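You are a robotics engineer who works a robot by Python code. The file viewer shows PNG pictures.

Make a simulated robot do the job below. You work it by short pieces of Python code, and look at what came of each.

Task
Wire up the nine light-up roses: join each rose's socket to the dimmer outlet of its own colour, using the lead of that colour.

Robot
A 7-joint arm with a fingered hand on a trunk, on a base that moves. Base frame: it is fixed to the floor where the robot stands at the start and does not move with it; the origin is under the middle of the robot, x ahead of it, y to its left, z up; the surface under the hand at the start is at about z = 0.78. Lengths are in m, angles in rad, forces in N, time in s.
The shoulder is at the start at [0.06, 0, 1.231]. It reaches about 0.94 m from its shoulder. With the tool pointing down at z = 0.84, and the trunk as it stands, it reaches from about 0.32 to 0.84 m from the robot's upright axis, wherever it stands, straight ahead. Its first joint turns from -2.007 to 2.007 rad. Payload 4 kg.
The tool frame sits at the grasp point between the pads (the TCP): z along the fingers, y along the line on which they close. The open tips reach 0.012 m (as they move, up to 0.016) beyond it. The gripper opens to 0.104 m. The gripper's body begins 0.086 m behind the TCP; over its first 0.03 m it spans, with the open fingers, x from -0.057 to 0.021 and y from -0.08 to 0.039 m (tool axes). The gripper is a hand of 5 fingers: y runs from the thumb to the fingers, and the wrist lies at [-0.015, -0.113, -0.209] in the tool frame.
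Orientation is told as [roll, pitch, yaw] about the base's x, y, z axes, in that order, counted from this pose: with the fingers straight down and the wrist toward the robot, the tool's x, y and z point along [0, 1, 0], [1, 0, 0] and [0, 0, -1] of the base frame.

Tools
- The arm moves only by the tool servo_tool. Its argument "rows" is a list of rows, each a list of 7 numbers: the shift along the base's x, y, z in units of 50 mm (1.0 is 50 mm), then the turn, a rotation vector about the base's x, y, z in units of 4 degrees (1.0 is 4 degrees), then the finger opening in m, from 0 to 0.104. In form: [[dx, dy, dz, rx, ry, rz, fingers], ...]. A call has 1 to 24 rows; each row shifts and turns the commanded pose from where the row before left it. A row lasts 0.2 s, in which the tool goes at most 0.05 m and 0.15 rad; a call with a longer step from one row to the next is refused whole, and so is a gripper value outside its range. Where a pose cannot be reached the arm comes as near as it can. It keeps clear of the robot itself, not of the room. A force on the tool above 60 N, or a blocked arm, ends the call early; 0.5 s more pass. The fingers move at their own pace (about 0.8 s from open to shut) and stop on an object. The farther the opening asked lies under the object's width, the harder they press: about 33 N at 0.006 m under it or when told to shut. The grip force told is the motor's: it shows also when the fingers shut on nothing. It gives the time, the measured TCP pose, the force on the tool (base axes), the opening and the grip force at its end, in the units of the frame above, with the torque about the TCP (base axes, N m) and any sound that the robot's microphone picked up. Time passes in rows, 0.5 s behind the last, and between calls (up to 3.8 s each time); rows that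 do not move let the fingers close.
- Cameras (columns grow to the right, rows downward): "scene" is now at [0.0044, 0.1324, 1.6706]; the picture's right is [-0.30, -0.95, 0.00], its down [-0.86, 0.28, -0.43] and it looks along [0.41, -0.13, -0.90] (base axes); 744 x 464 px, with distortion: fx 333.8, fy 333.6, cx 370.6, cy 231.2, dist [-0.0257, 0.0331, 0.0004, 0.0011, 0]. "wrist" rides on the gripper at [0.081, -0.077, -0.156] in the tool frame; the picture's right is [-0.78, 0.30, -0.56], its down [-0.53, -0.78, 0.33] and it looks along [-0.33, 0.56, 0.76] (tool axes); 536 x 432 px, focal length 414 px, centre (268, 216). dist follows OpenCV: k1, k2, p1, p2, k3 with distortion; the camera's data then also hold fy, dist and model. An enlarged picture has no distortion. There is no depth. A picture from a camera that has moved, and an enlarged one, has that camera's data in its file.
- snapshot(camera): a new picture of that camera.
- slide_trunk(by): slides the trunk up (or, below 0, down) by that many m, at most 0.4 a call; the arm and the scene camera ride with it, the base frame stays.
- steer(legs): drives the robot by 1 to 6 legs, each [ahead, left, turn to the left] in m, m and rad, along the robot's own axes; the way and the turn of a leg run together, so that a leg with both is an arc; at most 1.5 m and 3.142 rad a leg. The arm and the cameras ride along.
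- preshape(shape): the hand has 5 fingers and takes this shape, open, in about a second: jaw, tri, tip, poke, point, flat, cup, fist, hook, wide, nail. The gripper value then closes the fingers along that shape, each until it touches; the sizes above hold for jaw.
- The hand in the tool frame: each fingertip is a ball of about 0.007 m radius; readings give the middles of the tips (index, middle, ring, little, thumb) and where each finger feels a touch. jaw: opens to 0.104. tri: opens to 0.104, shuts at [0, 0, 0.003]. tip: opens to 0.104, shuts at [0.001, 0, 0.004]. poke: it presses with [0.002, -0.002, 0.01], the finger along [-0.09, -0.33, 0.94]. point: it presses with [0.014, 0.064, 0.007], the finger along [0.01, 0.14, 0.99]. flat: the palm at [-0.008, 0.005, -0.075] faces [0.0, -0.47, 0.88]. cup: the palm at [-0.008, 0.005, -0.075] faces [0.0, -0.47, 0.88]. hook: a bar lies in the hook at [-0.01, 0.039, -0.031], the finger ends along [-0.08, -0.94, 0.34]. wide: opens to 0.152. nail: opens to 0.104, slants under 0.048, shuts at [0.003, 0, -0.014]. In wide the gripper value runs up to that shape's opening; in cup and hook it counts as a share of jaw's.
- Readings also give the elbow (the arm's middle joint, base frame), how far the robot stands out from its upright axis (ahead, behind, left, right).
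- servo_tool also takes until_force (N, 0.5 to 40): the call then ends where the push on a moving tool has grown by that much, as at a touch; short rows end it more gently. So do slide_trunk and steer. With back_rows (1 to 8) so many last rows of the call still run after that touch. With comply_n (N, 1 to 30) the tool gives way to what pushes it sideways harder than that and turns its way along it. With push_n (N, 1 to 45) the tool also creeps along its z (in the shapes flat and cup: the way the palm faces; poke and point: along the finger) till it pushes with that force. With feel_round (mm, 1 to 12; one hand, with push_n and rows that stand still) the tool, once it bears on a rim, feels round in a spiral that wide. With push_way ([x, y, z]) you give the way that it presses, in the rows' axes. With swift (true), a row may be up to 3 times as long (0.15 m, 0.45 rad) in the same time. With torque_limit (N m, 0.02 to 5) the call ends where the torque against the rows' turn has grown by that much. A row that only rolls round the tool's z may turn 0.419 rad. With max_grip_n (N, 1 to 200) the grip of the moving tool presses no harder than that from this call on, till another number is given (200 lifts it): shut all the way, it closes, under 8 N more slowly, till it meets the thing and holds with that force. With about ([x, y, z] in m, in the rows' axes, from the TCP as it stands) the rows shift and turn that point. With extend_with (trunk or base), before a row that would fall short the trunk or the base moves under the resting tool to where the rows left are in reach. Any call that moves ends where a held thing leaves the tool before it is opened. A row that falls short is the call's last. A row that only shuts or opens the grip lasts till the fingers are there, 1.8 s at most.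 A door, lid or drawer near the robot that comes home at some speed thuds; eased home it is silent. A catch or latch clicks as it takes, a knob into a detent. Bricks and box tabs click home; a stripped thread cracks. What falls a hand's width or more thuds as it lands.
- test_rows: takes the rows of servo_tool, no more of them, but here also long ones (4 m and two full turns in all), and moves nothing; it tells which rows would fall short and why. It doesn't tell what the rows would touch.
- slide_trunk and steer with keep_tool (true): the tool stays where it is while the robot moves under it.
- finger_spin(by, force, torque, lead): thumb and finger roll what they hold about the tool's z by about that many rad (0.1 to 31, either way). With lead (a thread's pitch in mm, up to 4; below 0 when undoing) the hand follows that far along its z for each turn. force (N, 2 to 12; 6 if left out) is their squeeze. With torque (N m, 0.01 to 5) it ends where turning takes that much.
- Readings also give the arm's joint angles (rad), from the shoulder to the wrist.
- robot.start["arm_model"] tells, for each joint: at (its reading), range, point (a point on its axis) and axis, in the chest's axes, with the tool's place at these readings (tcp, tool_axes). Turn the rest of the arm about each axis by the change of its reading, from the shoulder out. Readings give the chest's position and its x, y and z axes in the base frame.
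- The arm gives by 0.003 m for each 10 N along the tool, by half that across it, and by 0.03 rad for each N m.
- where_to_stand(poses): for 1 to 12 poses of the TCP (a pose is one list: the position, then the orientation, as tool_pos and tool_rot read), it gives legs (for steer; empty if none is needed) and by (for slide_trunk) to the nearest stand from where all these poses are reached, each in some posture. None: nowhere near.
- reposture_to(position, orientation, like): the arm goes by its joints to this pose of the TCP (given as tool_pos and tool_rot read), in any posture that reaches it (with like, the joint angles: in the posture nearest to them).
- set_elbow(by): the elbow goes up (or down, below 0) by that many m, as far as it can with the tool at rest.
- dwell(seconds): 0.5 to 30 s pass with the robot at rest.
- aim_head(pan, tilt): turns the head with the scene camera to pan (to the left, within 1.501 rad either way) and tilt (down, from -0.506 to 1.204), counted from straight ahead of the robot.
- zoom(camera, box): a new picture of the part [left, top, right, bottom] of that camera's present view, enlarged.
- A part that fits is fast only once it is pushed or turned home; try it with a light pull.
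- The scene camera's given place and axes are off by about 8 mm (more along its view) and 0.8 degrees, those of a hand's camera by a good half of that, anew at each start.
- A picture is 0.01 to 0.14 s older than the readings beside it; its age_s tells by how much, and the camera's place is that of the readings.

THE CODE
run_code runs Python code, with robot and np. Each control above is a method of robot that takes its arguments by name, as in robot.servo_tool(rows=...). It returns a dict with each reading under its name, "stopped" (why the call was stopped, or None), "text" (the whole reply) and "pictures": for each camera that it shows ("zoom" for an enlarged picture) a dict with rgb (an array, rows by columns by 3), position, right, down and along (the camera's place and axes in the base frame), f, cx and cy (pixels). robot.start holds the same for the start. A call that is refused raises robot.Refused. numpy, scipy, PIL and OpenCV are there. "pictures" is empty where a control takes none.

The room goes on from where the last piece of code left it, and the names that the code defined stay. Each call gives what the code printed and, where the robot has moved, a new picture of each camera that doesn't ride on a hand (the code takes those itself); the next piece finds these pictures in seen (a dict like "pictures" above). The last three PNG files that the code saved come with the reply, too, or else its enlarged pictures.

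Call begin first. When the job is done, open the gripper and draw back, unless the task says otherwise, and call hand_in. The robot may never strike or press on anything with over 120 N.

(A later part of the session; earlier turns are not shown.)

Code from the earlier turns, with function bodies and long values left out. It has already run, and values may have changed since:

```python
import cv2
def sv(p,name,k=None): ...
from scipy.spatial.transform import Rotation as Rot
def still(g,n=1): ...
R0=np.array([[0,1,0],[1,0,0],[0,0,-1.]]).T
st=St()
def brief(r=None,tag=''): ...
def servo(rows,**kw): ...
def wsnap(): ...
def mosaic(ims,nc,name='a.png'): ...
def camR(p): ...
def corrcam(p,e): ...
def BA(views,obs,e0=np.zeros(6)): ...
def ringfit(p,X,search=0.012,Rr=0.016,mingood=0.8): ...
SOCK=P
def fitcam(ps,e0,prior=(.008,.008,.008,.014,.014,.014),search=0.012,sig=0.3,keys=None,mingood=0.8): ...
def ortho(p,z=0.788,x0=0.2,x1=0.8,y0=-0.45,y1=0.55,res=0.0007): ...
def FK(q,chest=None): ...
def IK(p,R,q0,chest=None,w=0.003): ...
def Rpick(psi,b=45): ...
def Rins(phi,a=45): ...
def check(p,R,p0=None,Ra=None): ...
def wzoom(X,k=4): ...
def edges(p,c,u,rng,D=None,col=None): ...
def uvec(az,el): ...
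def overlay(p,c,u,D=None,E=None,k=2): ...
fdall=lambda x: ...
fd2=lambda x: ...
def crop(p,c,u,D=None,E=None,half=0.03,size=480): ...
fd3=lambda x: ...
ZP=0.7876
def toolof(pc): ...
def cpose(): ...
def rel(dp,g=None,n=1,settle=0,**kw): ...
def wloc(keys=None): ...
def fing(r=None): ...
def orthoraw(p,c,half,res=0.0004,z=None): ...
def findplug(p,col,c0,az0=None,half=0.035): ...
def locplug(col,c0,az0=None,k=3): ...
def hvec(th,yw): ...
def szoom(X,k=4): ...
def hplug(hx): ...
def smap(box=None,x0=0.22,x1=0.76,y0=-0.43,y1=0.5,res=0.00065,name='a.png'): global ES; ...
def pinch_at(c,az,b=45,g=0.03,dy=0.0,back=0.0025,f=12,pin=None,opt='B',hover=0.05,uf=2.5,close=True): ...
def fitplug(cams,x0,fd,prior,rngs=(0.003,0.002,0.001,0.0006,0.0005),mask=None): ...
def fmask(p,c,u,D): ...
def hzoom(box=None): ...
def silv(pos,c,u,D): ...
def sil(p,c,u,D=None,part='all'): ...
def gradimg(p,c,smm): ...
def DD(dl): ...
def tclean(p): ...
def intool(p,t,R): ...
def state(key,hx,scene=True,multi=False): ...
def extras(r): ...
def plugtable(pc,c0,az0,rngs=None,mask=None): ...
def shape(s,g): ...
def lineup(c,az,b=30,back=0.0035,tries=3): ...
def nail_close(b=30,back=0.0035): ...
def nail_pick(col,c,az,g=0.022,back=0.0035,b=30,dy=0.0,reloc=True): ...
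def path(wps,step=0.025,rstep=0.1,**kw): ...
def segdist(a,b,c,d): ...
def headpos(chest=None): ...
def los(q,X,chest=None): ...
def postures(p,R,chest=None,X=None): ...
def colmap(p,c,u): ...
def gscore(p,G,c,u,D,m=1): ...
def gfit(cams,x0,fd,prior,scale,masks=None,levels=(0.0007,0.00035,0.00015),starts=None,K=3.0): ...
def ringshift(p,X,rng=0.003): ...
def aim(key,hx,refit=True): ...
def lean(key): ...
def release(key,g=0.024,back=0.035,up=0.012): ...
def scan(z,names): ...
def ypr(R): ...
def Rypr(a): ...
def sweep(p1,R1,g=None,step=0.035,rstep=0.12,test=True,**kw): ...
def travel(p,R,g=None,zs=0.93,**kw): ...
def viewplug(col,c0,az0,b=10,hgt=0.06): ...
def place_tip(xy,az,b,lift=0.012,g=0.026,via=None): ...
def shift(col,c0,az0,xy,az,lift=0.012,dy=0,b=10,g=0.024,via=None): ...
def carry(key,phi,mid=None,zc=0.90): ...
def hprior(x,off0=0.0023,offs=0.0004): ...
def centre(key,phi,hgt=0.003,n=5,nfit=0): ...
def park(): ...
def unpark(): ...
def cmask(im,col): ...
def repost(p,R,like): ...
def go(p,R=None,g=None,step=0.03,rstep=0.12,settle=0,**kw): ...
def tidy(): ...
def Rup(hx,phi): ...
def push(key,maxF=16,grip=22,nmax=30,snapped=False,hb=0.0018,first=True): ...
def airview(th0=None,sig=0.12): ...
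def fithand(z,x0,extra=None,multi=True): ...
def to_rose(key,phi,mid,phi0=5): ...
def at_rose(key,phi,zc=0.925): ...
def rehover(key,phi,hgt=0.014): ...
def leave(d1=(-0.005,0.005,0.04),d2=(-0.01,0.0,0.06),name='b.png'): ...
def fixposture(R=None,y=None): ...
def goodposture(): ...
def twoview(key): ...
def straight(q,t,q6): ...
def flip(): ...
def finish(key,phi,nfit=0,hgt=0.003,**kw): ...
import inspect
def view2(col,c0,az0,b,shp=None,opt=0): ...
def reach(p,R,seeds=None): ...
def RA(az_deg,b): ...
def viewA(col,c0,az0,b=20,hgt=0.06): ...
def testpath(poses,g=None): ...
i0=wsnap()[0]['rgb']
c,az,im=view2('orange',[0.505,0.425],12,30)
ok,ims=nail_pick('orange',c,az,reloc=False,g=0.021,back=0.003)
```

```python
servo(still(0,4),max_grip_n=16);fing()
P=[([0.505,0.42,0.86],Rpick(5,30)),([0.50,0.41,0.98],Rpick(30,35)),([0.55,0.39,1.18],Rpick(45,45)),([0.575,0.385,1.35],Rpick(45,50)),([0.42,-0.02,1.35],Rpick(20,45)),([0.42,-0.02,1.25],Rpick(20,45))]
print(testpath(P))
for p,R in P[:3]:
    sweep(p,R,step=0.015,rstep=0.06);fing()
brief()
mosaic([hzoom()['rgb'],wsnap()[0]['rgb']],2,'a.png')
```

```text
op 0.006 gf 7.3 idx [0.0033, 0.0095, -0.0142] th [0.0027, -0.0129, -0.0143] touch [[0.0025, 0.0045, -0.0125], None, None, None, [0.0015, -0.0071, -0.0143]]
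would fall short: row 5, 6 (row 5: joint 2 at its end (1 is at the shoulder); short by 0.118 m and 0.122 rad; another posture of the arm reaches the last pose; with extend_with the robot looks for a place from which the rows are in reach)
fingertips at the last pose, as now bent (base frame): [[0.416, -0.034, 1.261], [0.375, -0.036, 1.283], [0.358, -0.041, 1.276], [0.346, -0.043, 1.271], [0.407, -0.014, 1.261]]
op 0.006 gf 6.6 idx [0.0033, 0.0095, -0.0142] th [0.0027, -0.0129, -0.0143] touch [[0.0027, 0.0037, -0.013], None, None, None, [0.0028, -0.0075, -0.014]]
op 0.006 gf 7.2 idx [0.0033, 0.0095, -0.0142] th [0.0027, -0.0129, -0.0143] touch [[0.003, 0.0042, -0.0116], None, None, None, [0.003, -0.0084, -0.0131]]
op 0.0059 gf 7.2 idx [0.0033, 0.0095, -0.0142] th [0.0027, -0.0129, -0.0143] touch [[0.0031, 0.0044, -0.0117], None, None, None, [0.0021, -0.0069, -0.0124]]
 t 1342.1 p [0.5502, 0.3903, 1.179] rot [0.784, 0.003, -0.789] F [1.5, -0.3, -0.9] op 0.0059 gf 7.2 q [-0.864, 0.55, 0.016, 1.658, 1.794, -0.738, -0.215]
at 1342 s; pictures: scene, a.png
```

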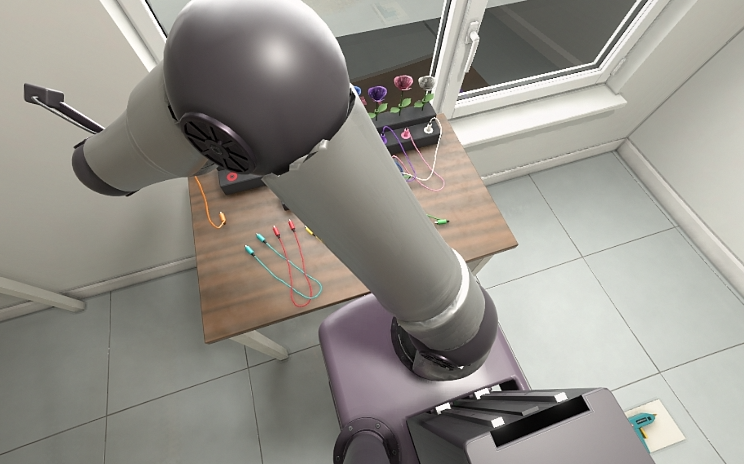

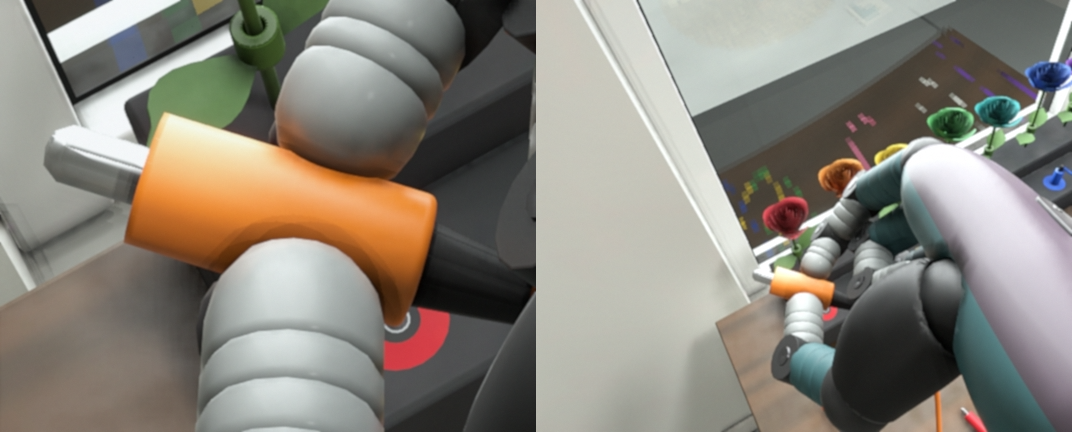

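```python
print(st.r['trunk travel left (down, up)'],st.r['chest position'])
print(testpath([([0.585,0.39,1.2],Rpick(45,45)),([0.45,-0.02,1.2],Rpick(20,40)),([0.45,-0.02,1.1],Rpick(20,40))]))
sweep([0.585,0.39,1.2],Rpick(45,45),step=0.01)
st.r=robot.slide_trunk(by=0.08);brief();fing()
i1=szoom([0.59,0.39,0.82],5)['rgb']
st.r=robot.slide_trunk(by=0.06);st.r=robot.dwell(seconds=1.0);brief();fing()
i2=szoom([0.59,0.39,0.82],5)['rgb']
mosaic([i1,i2,cv2.resize(hzoom()['rgb'],(744,464)),cv2.resize(wsnap()[0]['rgb'],(744,464))],2,'a.png')
```

```text
[-0.809, 0.181] [0.0015, 0.003, 1.2283]
every row is in reach
fingertips at the last pose, as now bent (base frame): [[0.447, -0.031, 1.114], [0.407, -0.033, 1.14], [0.391, -0.038, 1.134], [0.378, -0.041, 1.131], [0.439, -0.011, 1.115]]
 t 1349.1 p [0.5846, 0.3902, 1.279] rot [0.783, -0.005, -0.782] F [0.5, -0.1, 0.2] op 0.006 gf 7.3 q [-0.82, 0.571, 0.002, 1.562, 1.859, -0.707, -0.346] 
op 0.006 gf 7.3 idx [0.0033, 0.0095, -0.0142] th [0.0042, -0.0126, -0.0152] touch [[0.0027, 0.0035, -0.0117], None, None, None, [0.0034, -0.0067, -0.0133]]
 t 1351.6 p [0.5838, 0.3899, 1.3402] rot [0.784, -0.005, -0.782] F [-0.01, 0.04, 0.17] op 0.0061 gf 6.6 q [-0.82, 0.567, 0.003, 1.564, 1.857, -0.709, -0.346] 
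op 0.0061 gf 6.6 idx [0.0033, 0.0095, -0.0142] th [0.003, -0.0132, -0.0147] touch [[0.0033, 0.0044, -0.0121], None, None, None, [0.0032, -0.0073, -0.0129]]
at 1352 s; pictures: scene, a.png
```

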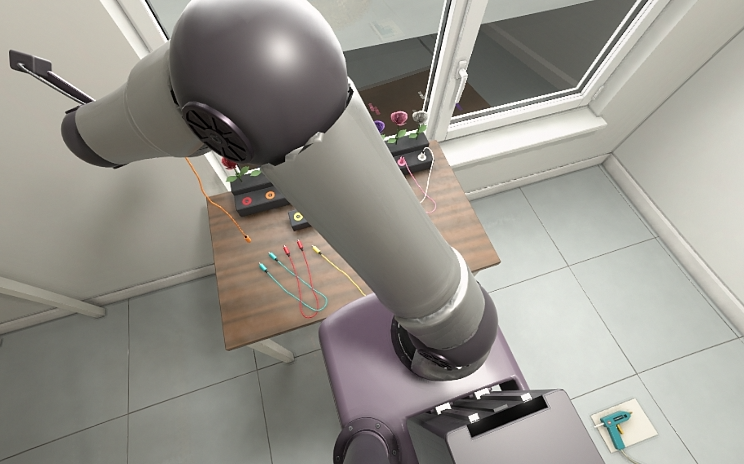

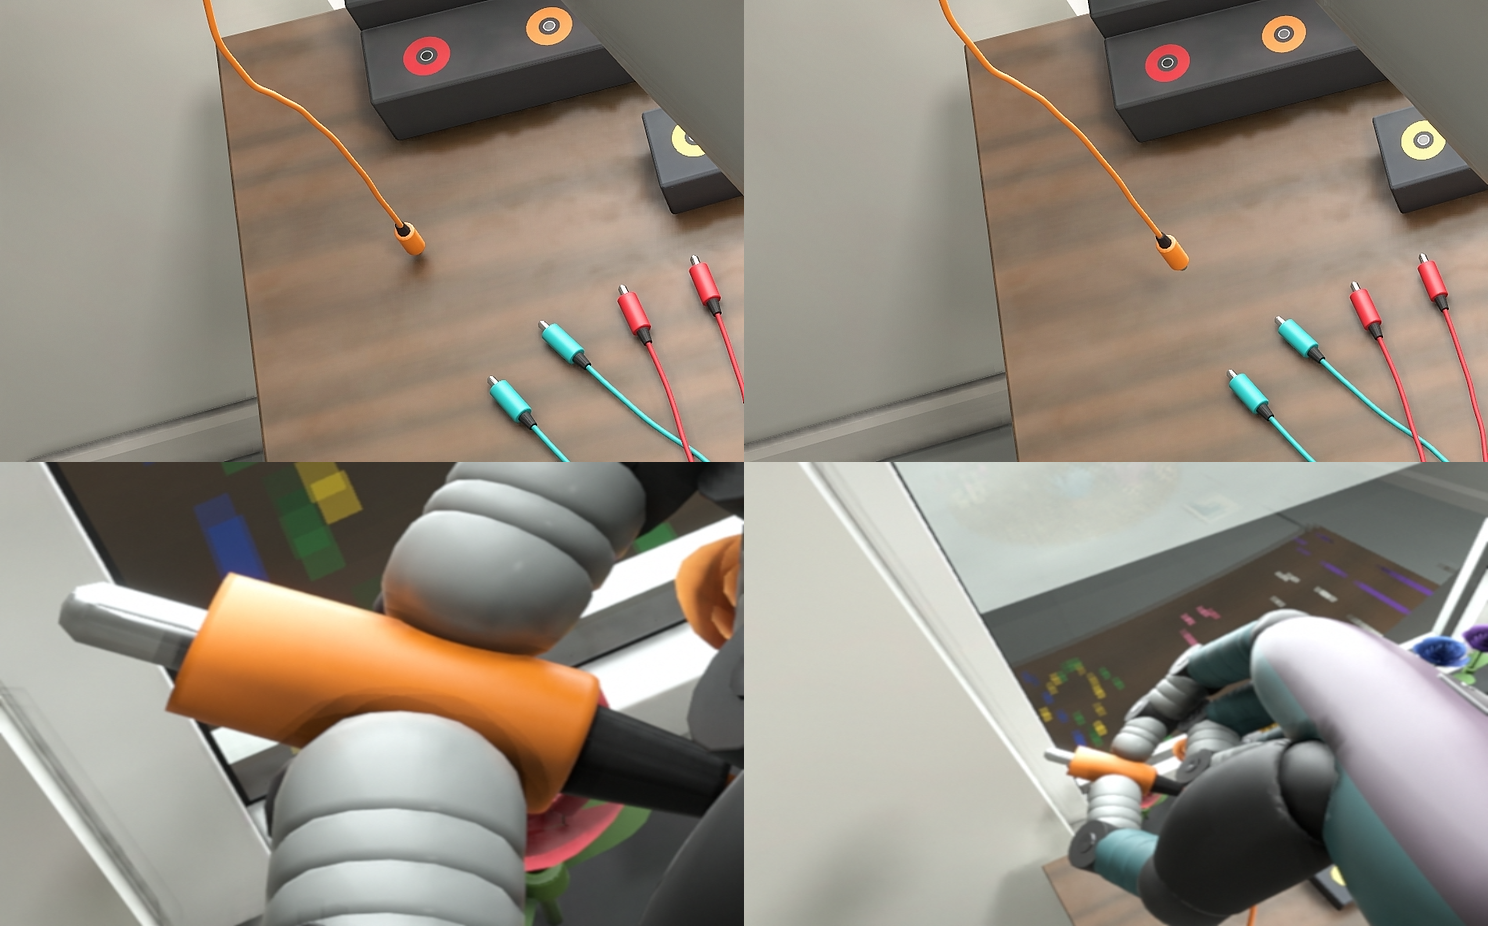

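```python
def smooth(p1,R1,n=22,**kw):
    p0,Ra=cpose();p1=np.array(p1,float);a0=np.array(ypr(Ra));a1=np.array(ypr(R1));s=(1-np.cos(np.pi*np.arange(n+1)/n))/2;rows=[];Rp=Ra
    for i in range(1,n+1):
        Rn=Rypr(a0+(a1-a0)*s[i]);rv=Rot.from_matrix(Rn@Rp.T).as_rotvec();Rp=Rn
        rows.append(list(map(float,list((p1-p0)*(s[i]-s[i-1])/0.05)+list(np.degrees(rv)/4)+[st.g])))
    tt=robot.test_rows(rows=rows)['text']
    if not tt.startswith('every row'): print(tt);raise RuntimeError('unreachable')
    return servo(rows,**kw)
smooth([0.45,-0.06,1.33],Rpick(35,45),n=24);brief();fing()
i1=szoom([0.43,-0.06,0.84],3)['rgb']
mosaic([i1,cv2.resize(hzoom()['rgb'],(744,464))],2,'a.png')
print(testpath([([0.45,-0.06,1.27],Rpick(35,45)),([0.38,-0.11,1.19],Rpick(35,45))]))
```

```text
t 1358.8 p [0.4491, -0.0621, 1.3287] rot [0.791, 0.004, -0.959] F [-0.1, -0.1, -0.3] op 0.0061 gf 7.4 q [-0.623, -0.194, -0.871, 2.487, 0.274, -0.201, 0.625] 
op 0.0061 gf 7.4 idx [0.0033, 0.0095, -0.0142] th [0.003, -0.0124, -0.0146] touch [[0.0035, 0.0041, -0.0116], None, None, None, [0.0035, -0.0072, -0.0126]]
Traceback (most recent call last):
  File "code116", line 11, in <module>
    mosaic([i1,cv2.resize(hzoom()['rgb'],(744,464))],2,'a.png')
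    ~~~~~~^^^^^^^^^^^^^^^^^^^^^^^^^^^^^^^^^^^^^^^^^^^^^^^^^^^^^
  File "code6", line 12, in mosaic
    Image.fromarray(np.vstack([np.hstack(ims[i:i+nc]) for i in range(0,len(ims),nc)])).save(name)
                               ~~~~~~~~~^^^^^^^^^^^^^
ValueError: all the input array dimensions except for the concatenation axis must match exactly, but along dimension 0, the array at index 0 has size 462 and the array at index 1 has size 464
at 1359 s; pictures: scene, 2315_zoom.png, 2316_zoom.png
```

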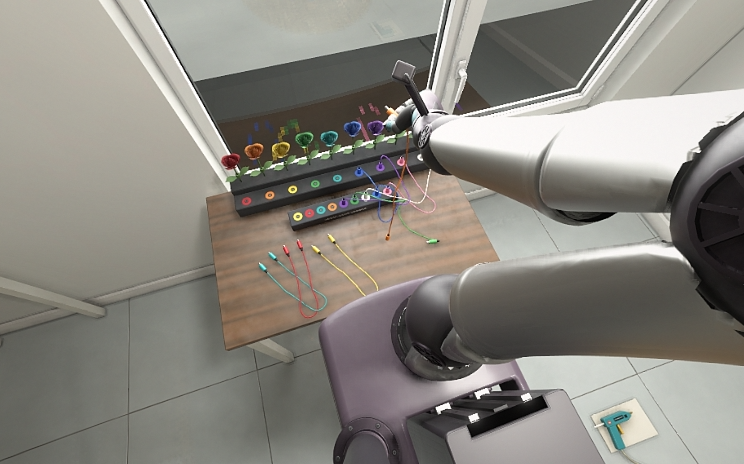

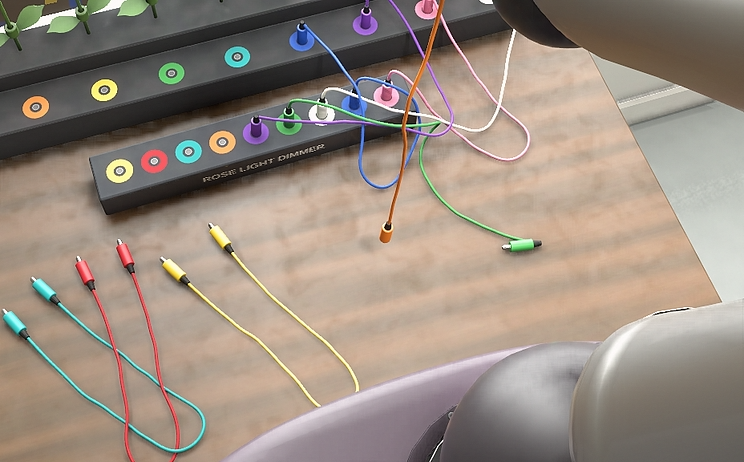

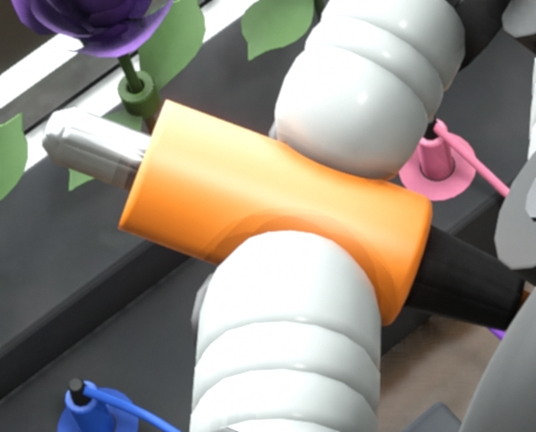

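```python
P=[([0.45,-0.06,1.275],Rpick(35,45)),([0.40,-0.11,1.22],Rpick(35,45)),([0.36,-0.14,1.14],Rpick(35,40))]
print(testpath(P))
for p,R in P: sweep(p,R,step=0.012,rstep=0.06)
brief();fing()
sv(szoom([0.42,-0.08,0.82],3),'a.png',1.5)
```

```text
would fall short: row 3 (row 3: the arm would meet the robot's body; short by 0.012 m and 0.017 rad; the last pose is in reach with the trunk moved by -0.05 m; with extend_with the robot looks for a place from which the rows are in reach)
fingertips at the last pose, as now bent (base frame): [[0.361, -0.151, 1.154], [0.323, -0.163, 1.18], [0.308, -0.172, 1.175], [0.297, -0.178, 1.171], [0.347, -0.135, 1.153]]
TEST: would fall short: row 7, 8 (row 7: joint 1, 2 at its end (1 is at the shoulder); short by 0.009 m and 0.0 rad; another posture of the arm reaches the last pose; with extend_with the robot looks for a place from which the rows are in reach)
fingertips at the last pose, as now bent (base frame): [[0.399, -0.122, 1.234], [0.36, -0.135, 1.256], [0.346, -0.144, 1.249], [0.335, -0.149, 1.244], [0.386, -0.105, 1.234]]
Traceback (most recent call last):
  File "code117", line 3, in <module>
    for p,R in P: sweep(p,R,step=0.012,rstep=0.06)
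                  ~~~~~^^^^^^^^^^^^^^^^^^^^^^^^^^^
  File "code58", line 15, in sweep
    if not tt.startswith('every row'): print('TEST:',tt);raise RuntimeError('unreachable')
                                                         ^^^^^^^^^^^^^^^^^^^^^^^^^^^^^^^^^
RuntimeError: unreachable
at 1363 s; pictures: scene
```

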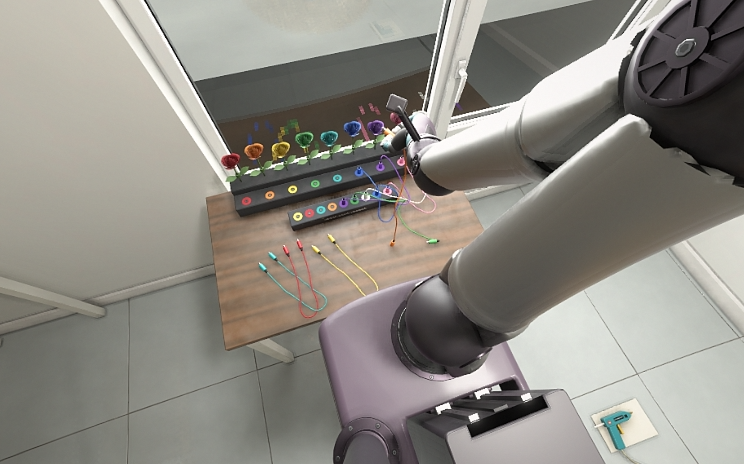

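```python
brief()
for P in ([([0.43,-0.11,1.21],Rpick(40,30)),([0.39,-0.15,1.13],Rpick(40,25))],[([0.42,-0.12,1.21],Rpick(35,25)),([0.37,-0.15,1.12],Rpick(35,20))],[([0.43,-0.12,1.20],Rpick(50,35)),([0.40,-0.17,1.12],Rpick(50,30))]):
    print(testpath(P)[:200])
```

```text
t 1362.8 p [0.4499, -0.059, 1.2756] rot [0.78, -0.002, -0.955] F [-0.6, -0.5, -1.1] op 0.0061 gf 7.3 q [-1.761, -0.199, -2.005, 2.536, 0.147, -0.454, 0.717] 
would fall short: row 1, 2 (row 1: joint 1, 2 at its end (1 is at the shoulder); short by 0.017 m and 0.052 rad; another posture of the arm reaches the last pose; with extend_with the robot looks for 
would fall short: row 1, 2 (row 1: joint 1, 2 at its end (1 is at the shoulder); short by 0.005 m and 0.017 rad; another posture of the arm reaches the last pose; with extend_with the robot looks for 
would fall short: row 1, 2 (row 1: joint 1, 2 at its end (1 is at the shoulder); short by 0.045 m and 0.14 rad; another posture of the arm reaches the last pose; with extend_with the robot looks for a
at 1363 s; pictures: scene
```

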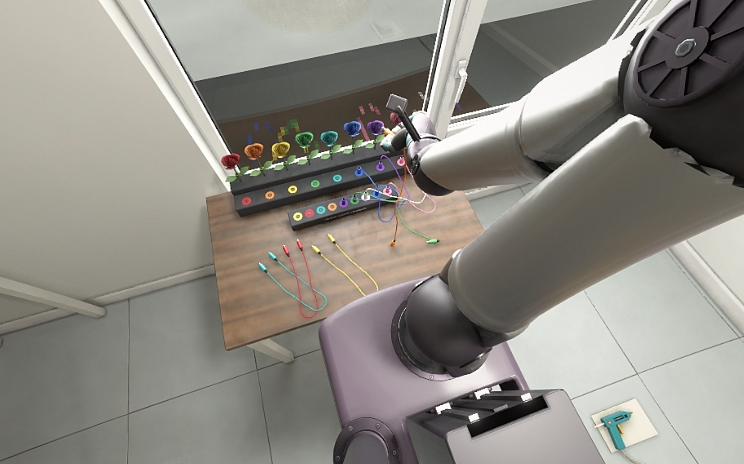

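```python
sweep([0.44,-0.05,1.335],Rpick(30,45),step=0.015);brief()
st.r=robot.set_elbow(by=0.1);brief();fing()
for P in ([([0.45,-0.06,1.275],Rpick(30,40)),([0.41,-0.10,1.21],Rpick(30,35)),([0.38,-0.13,1.13],Rpick(30,30))],
          [([0.45,-0.05,1.275],Rpick(15,40)),([0.41,-0.08,1.21],Rpick(15,35)),([0.38,-0.12,1.13],Rpick(25,30))],):
    print(testpath(P)[:200])
```

```text
t 1364.9 p [0.4401, -0.0498, 1.3359] rot [0.784, 0.002, -1.045] F [0.5, -1.1, -0.9] op 0.0061 gf 7.4 q [-1.972, 0.323, -2.26, 2.515, -0.826, -0.218, 2.035] 
 t 1365.4 p [0.4402, -0.0493, 1.3358] rot [0.784, 0.002, -1.045] F [0.1, -0.4, 0.0] op 0.0061 gf 6.8 q [-1.97, 0.323, -2.258, 2.515, -0.822, -0.218, 2.033] 
op 0.0061 gf 6.8 idx [0.0033, 0.0095, -0.0142] th [0.0024, -0.0132, -0.0146] touch [[0.0022, 0.0038, -0.0117], None, None, None, [0.0036, -0.0075, -0.013]]
every row is in reach
fingertips at the last pose, as now bent (base frame): [[0.381, -0.14, 1.146], [0.347, -0.146, 1.178], [0.331, -0.154, 1.175], [0.319, -0.159, 1.174], [0.369, -0.122, 1.146]]
every row is in reach
fingertips at the last pose, as now bent (base frame): [[0.38, -0.131, 1.146], [0.346, -0.133, 1.178], [0.329, -0.14, 1.175], [0.316, -0.144, 1.174], [0.37, -0.111, 1.146]]
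at 1366 s; pictures: scene
```

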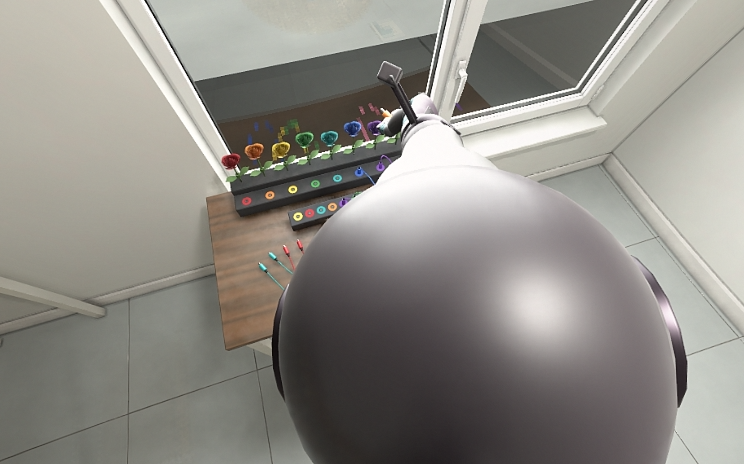

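```python
P=[([0.45,-0.06,1.275],Rpick(30,40)),([0.41,-0.10,1.21],Rpick(30,35)),([0.38,-0.13,1.13],Rpick(30,30))]
for p,R in P: sweep(p,R,step=0.012,rstep=0.06);brief()
fing();print(st.r['trunk travel left (down, up)'],st.r['chest position'])
sv(szoom([0.42,-0.08,0.82],3),'a.png',1.5)
```

```text
t 1367.3 p [0.4511, -0.059, 1.2773] rot [0.706, 0.001, -1.05] F [0.3, 1.0, -0.2] op 0.006 gf 7.3 q [-1.215, 0.382, -1.504, 2.508, -0.524, -0.379, 1.787] 
 t 1370.0 p [0.4103, -0.1007, 1.2103] rot [0.606, 0.0, -1.049] F [0.5, -0.7, 0.4] op 0.006 gf 7.5 q [-0.749, 0.625, -1.208, 2.588, -0.564, -0.714, 1.77] 
 t 1372.3 p [0.3795, -0.1298, 1.1302] rot [0.524, -0.002, -1.049] F [0.6, 0.9, -0.6] op 0.006 gf 6.7 q [-0.45, 1.025, -0.946, 2.578, -0.389, -1.061, 1.714] 
op 0.006 gf 6.7 idx [0.0033, 0.0095, -0.0142] th [0.0024, -0.0132, -0.0146] touch [[0.0026, 0.0034, -0.0117], None, None, None, [0.0027, -0.0072, -0.0136]]
[-0.949, 0.041] [0.0018, 0.0003, 1.3695]
at 1373 s; pictures: scene, a.png
```

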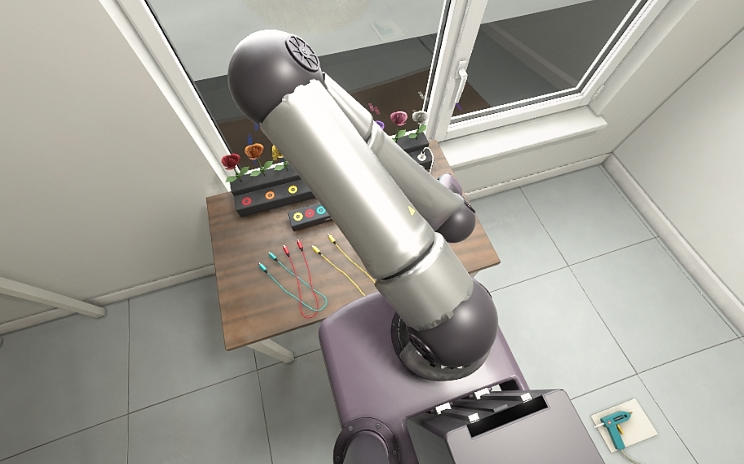

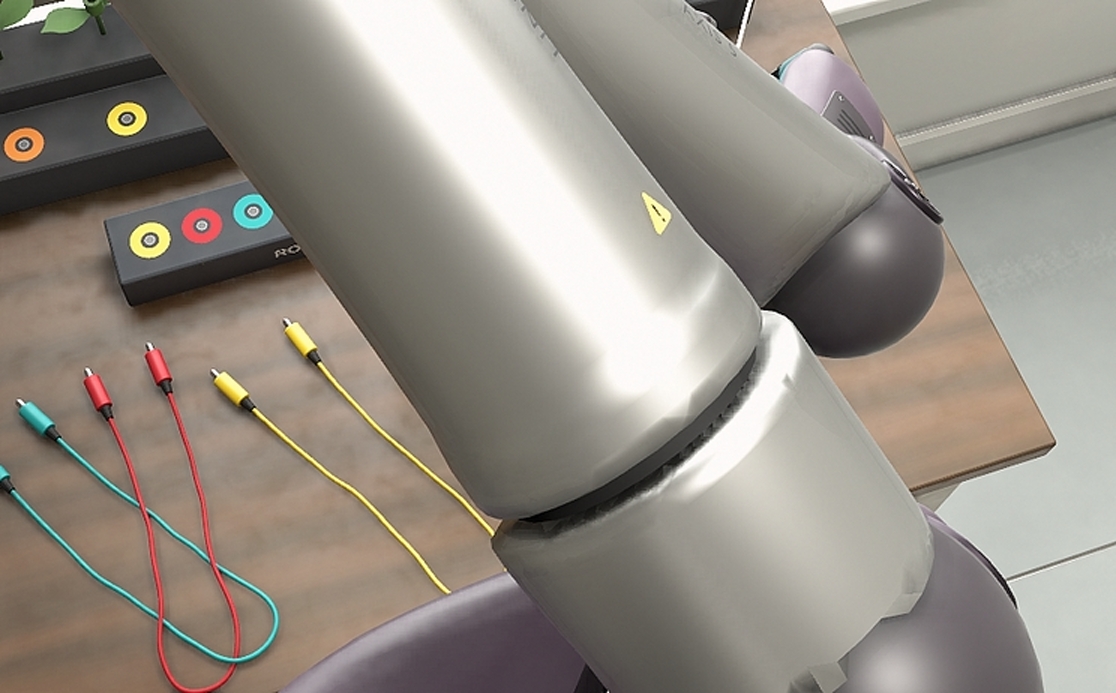

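```python
st.r=robot.slide_trunk(by=-0.07);st.r=robot.slide_trunk(by=-0.068);brief();print(st.r['chest position'])
i0=wsnap()[0]['rgb']
sweep([0.41,-0.06,0.92],Rpick(40,25),step=0.012,rstep=0.06);brief()
i1=wsnap()[0]['rgb']
sweep([0.475,0.005,0.84],Rpick(45,30),step=0.012,rstep=0.06);brief();fing()
st.th0=np.radians(0);st.thsig=0.5
hx=st.hx.copy();hx[3]=0.0
hx,im=fithand(hzoom(),hx,multi=True)
mosaic([i0,i1,wsnap()[0]['rgb'],im],2,'a.png')
```

```text
t 1379.3 p [0.3784, -0.1311, 0.9924] rot [0.524, -0.002, -1.049] F [-0.1, 0.4, 0.6] op 0.006 gf 7.1 q [-0.454, 1.025, -0.953, 2.578, -0.394, -1.059, 1.717] 
[0.0009, 0.0012, 1.2296]
 t 1381.6 p [0.4099, -0.0635, 0.9199] rot [0.435, 0.002, -0.869] F [-0.8, 0.8, 0.8] op 0.006 gf 6.9 q [-0.635, 1.216, -0.745, 2.445, -0.152, -0.984, 1.67] 
 t 1384.3 p [0.4752, 0.0044, 0.8399] rot [0.523, -0.003, -0.795] F [0.5, -0.1, -0.3] op 0.006 gf 6.9 q [-0.689, 1.407, -0.571, 2.157, 0.089, -0.93, 1.646] 
op 0.006 gf 6.9 idx [0.0033, 0.0095, -0.0142] th [0.0024, -0.0132, -0.0146] touch [[0.0031, 0.004, -0.0114], None, None, None, [0.0026, -0.0068, -0.0132]]
inhand c [  5.1  -1.8 -10.8] th 22.6 yw -1.2 dl 0.02 tip [25.5 -2.2 -2.3] score 36.2 prior [-0.8  0.4 -0.2  0.8  0.1]
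at 1388 s; pictures: scene, a.png
```

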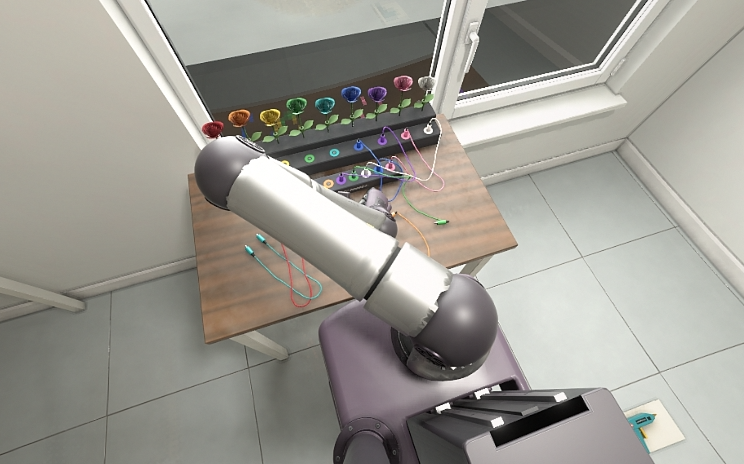

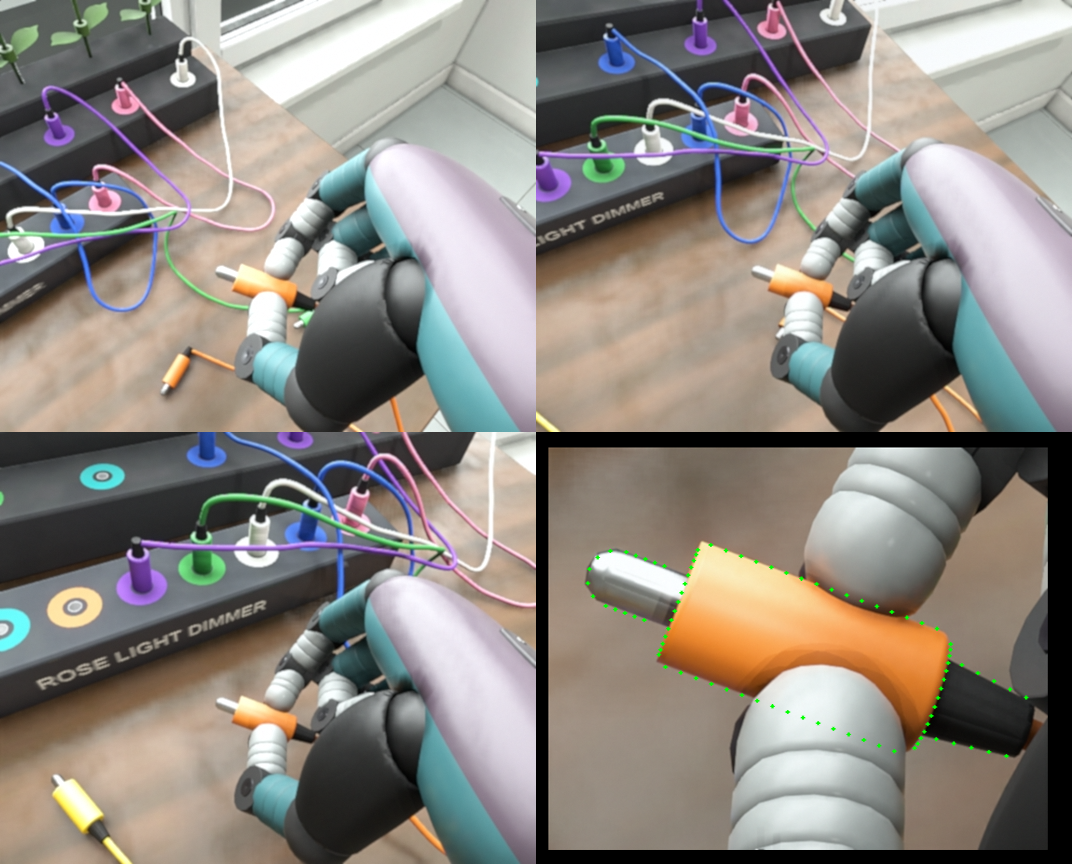

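```python
sweep([0.475,0.005,0.81],Rpick(45,25),step=0.01)
for f in (12,22,22):
    servo(still(0,1),max_grip_n=f);servo(still(0,3));fing()
mosaic([hzoom()['rgb'],wsnap()[0]['rgb']],2,'a.png')
```

```text
op 0.0061 gf 5.2 idx [0.0033, 0.0095, -0.0142] th [0.0034, -0.0125, -0.0149] touch [[0.0017, 0.0045, -0.0103], None, None, None, [0.0036, -0.0072, -0.0128]]
op 0.005 gf 10.0 idx [0.0051, 0.0094, -0.0131] th [0.0042, -0.0117, -0.0149] touch [[0.0046, 0.0048, -0.0098], None, None, None, [0.0045, -0.0065, -0.012]]
op 0.005 gf 9.9 idx [0.0051, 0.0094, -0.0131] th [0.0042, -0.0117, -0.0149] touch [[0.0044, 0.0045, -0.0099], None, None, None, [0.0049, -0.0071, -0.0118]]
at 1397 s; pictures: scene, a.png
```

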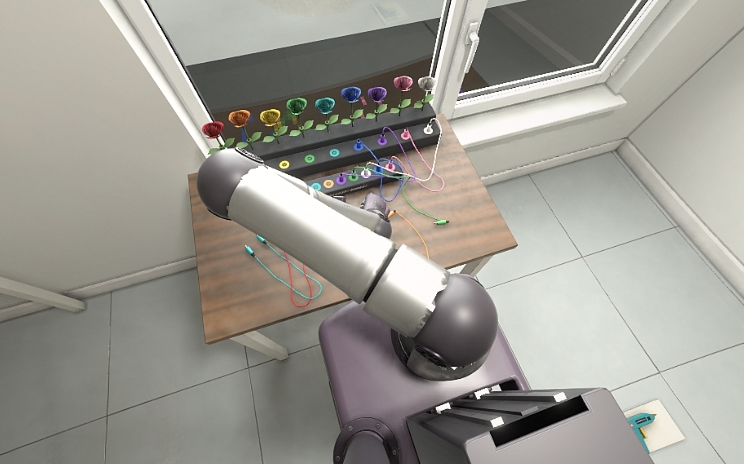

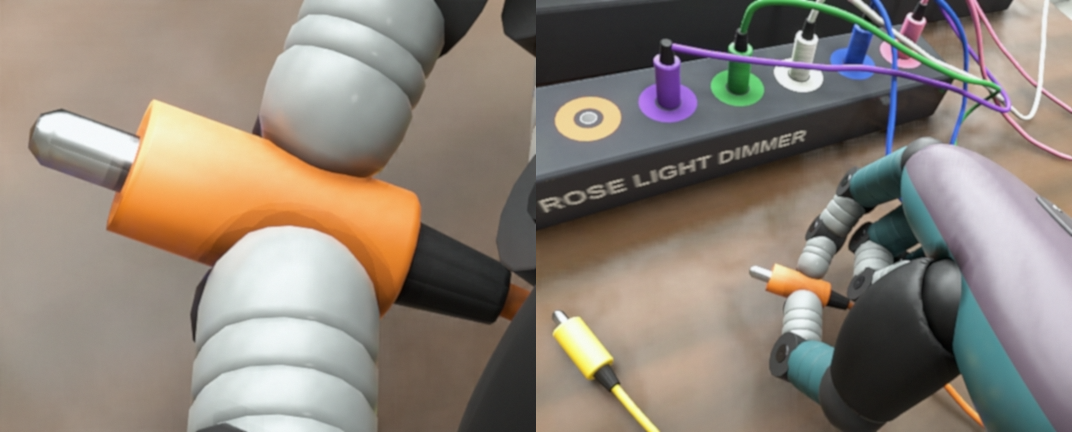

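```python
sweep([0.475,0.005,0.79],Rpick(50,25),step=0.008)
r=rel([0,0,-0.02],n=10,until_force=2);brief()
servo(still(0.024,4),max_grip_n=12);rel([0,0,0.04],n=4);fing()
c,az,im=view2('orange',[0.475,0.005],50,30)
mosaic([im,wsnap()[0]['rgb']],2,'a.png')
```

```text
t 1400.2 p [0.4754, 0.0034, 0.7749] rot [0.433, 0.001, -0.697] F [0.5, 0.3, 2.0] op 0.0054 gf 12.0 q [-0.688, 1.569, -0.559, 2.011, 0.08, -0.897, 1.6] STOP stopped in row 9: the force on the tool changed by as much as was asked; the commanded pose now lies on the row's line, as far along as the tool got
op 0.0244 gf 0.0 idx [0.0024, 0.0191, -0.0142] th [0.0023, -0.0204, -0.015] touch None
no plug
 t 1404.5 p [0.4508, -0.0001, 0.8492] rot [0.523, 0.0, -0.696] F [-0.27, -0.25, -0.68] op 0.0406 gf 0.0 q [-0.663, 1.424, -0.595, 2.234, -0.009, -1.087, 1.635]
at 1405 s; pictures: scene, a.png
```

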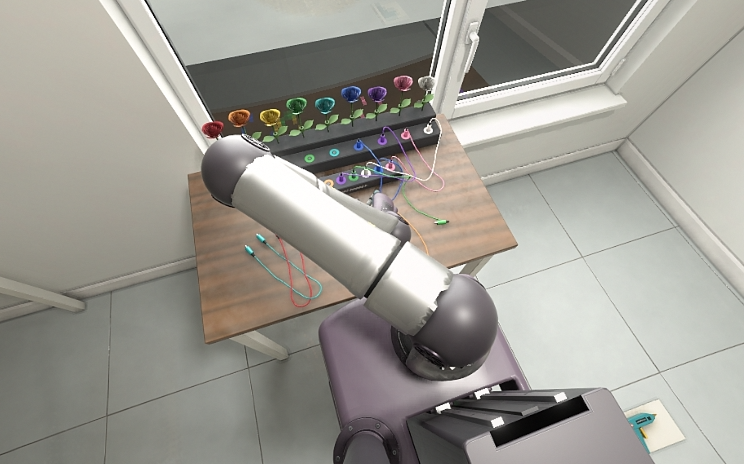

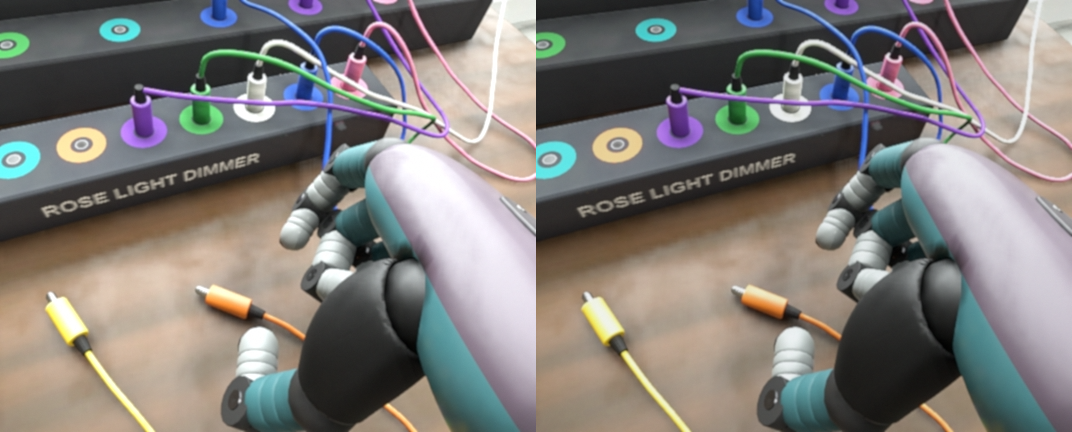

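```python
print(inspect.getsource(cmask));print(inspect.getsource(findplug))
p,_=wsnap();hsv=cv2.cvtColor(p['rgb'],cv2.COLOR_RGB2HSV)
print(hsv[296:310:2,222:236:3].reshape(-1,3).tolist());print(hsv[260,200],hsv[350,150],hsv[380,160],hsv[250,100],hsv[330,300])
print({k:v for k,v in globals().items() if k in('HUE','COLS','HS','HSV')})
```

```text
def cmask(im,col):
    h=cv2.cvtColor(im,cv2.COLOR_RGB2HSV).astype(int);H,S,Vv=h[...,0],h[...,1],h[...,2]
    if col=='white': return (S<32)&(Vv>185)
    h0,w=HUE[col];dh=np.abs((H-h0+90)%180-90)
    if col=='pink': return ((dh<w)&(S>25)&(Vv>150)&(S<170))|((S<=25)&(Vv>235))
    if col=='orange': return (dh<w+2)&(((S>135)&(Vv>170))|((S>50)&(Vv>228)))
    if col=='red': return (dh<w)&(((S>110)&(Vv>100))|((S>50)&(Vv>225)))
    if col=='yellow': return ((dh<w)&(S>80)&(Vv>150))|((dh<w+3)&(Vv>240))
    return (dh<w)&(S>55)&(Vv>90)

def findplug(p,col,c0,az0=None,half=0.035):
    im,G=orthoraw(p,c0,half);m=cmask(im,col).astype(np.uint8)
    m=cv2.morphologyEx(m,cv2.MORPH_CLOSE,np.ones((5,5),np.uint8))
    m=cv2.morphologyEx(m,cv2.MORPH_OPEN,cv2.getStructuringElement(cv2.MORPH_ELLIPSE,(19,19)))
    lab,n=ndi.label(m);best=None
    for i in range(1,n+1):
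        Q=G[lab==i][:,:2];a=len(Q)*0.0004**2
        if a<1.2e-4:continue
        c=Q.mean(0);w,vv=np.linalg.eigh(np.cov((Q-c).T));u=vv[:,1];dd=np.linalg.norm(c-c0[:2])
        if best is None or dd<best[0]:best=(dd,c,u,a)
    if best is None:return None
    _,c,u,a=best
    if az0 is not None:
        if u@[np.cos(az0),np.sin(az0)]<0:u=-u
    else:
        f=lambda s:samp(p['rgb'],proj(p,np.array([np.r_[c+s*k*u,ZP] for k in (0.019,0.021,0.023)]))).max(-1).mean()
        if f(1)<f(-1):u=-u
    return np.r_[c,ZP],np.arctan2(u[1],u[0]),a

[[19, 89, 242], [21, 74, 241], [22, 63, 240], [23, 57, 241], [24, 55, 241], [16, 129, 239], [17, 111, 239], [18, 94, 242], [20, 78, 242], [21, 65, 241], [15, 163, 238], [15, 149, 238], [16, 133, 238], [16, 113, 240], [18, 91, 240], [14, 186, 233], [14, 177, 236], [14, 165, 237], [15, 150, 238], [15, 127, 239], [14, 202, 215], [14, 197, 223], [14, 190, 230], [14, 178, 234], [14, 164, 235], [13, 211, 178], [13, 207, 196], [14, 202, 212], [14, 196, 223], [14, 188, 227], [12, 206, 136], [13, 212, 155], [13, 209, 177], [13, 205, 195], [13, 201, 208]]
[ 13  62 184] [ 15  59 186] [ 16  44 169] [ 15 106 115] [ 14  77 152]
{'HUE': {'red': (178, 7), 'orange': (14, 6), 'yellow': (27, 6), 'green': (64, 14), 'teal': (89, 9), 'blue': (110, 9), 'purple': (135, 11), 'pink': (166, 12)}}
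at 1405 s; pictures: none, as the robot has not moved
```

```python
_cm=cmask
def cmask(im,col):
    if col=='orange':
        h=cv2.cvtColor(im,cv2.COLOR_RGB2HSV).astype(int);H,S,Vv=h[...,0],h[...,1],h[...,2]
        return ((H>6)&(H<22)&(S>135)&(Vv>130))|((H>6)&(H<29)&(S>40)&(Vv>228))
    return _cm(im,col)
c,az,im=locplug('orange',[0.475,0.005,ZP],np.radians(50))
st.thsig=0.02
ok,ims=nail_pick('orange',c,az,reloc=False,g=0.021,back=0.003);print(ok);brief()
mosaic([im]+ims+[wsnap()[0]['rgb']],2,'a.png')
```

```text
plug orange [0.4761 0.0053 0.7876] az 47.4 inl 38.8 seed [0.477  0.0056] 47.7 area 303 rings 6
down at [ 0.4476 -0.5601  0.9574] ['dorange', 'dpurple', 'dgreen', 'dwhite']
op 0.0218 gf 0.1 idx [0.003, 0.0182, -0.0145] th [0.0019, -0.0195, -0.0154] touch None
lineup: along 0.1 left 1.2 yaw -0.2 score 57.1
op 0.0053 gf 12.1 idx [0.0045, 0.0086, -0.0134] th [0.0024, -0.0133, -0.0149] touch [[0.0032, 0.0042, -0.0121], None, None, None, [0.002, -0.0085, -0.0129]]
inhand c [  4.3  -2.  -11.2] th 28.7 yw -3.8 dl 0.04 tip [23.7 -3.5 -0.5] score 39.1 prior [-0.2 -0.3 -0.7 -1.1  0.2]
True
 t 1413.9 p [0.4769, 0.0063, 0.7954] rot [0.52, 0.0, -0.746] F [0.4, 0.5, -0.9] op 0.0053 gf 12.1 q [-0.639, 1.515, -0.522, 2.056, 0.108, -0.97, 1.597]
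at 1414 s; pictures: scene, a.png
```

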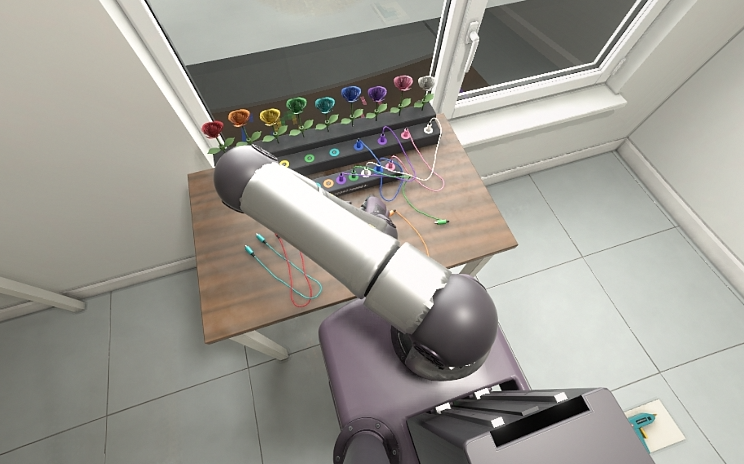

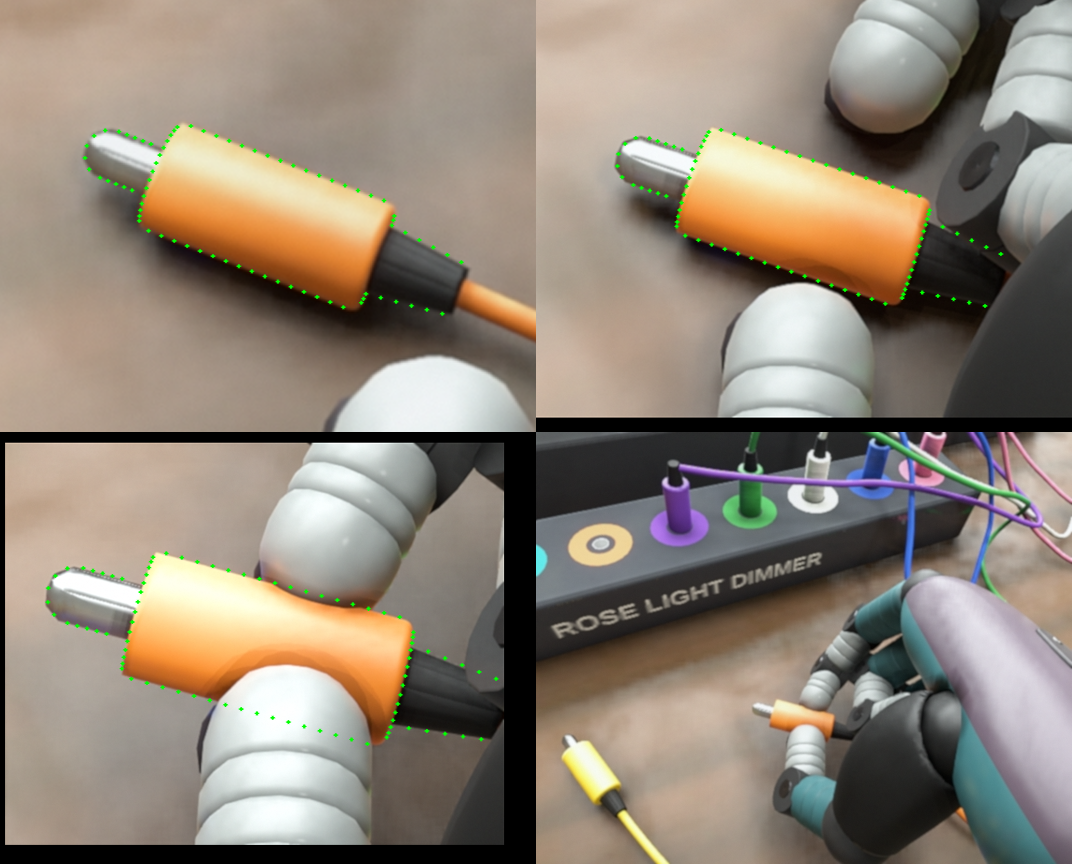

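```python
key='dorange'
def to_dim(key,phi=12,mid=None):
    t,R=cpose();X=SOCK[key]
    sweep([t[0],t[1],0.87],R,step=0.02)
    sweep(mid if mid is not None else [0.5,X[1],0.92],Rins(phi,60),step=0.025,rstep=0.1);tidy();servo(still(0,1));fing();brief()
    return airview()
def at_dim(key,phi=12):
    X=SOCK[key];R=Rup(st.hx,phi);tip,u=hplug(st.hx)
    sweep(X+[-0.02,0.01,0.06]-R@tip,R,step=0.02);sweep(X+[0,0,0.04]-R@tip,R,step=0.02);sweep(X+[0,0,0.012]-R@tip,R,step=0.01,until_force=5);servo(still(0,2));fing();brief()
    return twoview(key)+[wsnap()[0]['rgb']]
ims=to_dim(key);ims+=at_dim(key)
mosaic(ims,3,'a.png')
```

```text
elbow up [-1.482, 1.585, -0.977, 1.913, -0.545, 0.178, 1.187] -> [-1.436, 1.606, -0.897, 1.862, -0.826, 0.234, 1.491]
op 0.0054 gf 12.2 idx [0.0045, 0.0086, -0.0134] th [0.0027, -0.0125, -0.0148] touch [[0.0034, 0.0044, -0.0122], None, None, None, [0.0028, -0.0077, -0.0136]]
 t 1421.8 p [0.4998, 0.061, 0.9213] rot [-1.041, 0.003, 0.211] F [-0.01, 0.04, -0.37] op 0.0054 gf 12.2 q [-1.436, 1.606, -0.897, 1.862, -0.826, 0.234, 1.489] 
inhand c [  4.9  -2.  -10.8] th 26.4 yw -2.9 dl -0.17 tip [24.8 -3.2 -0.9] score 47.4 prior [-0.9  0.2 -0.5 -0.3 -1.2]
rings 10 18
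op 0.0054 gf 12.1 idx [0.0045, 0.0086, -0.0134] th [0.0027, -0.0125, -0.0148] touch [[0.003, 0.0044, -0.0127], None, None, None, [0.0021, -0.0082, -0.0134]]
 t 1426.3 p [0.6012, 0.0513, 0.8553] rot [-1.105, -0.05, 0.209] F [0.01, -0.03, -0.79] op 0.0054 gf 12.1 q [-1.159, 1.805, -0.908, 1.426, -0.789, 0.398, 1.424] 
inhand c [  4.9  -2.3 -11.2] th 27.1 yw -2.8 dl -0.05 tip [24.7 -3.4 -1.1] score 48.0 prior [-1.3 -0.9 -0.5 -0.1 -0.4]
tip-socket mm [ 0.1 -0.4 12.8] axis [ 0.003 -0.007 -1.   ] rings 5 0.22 15
at 1426 s; pictures: scene, a.png
```

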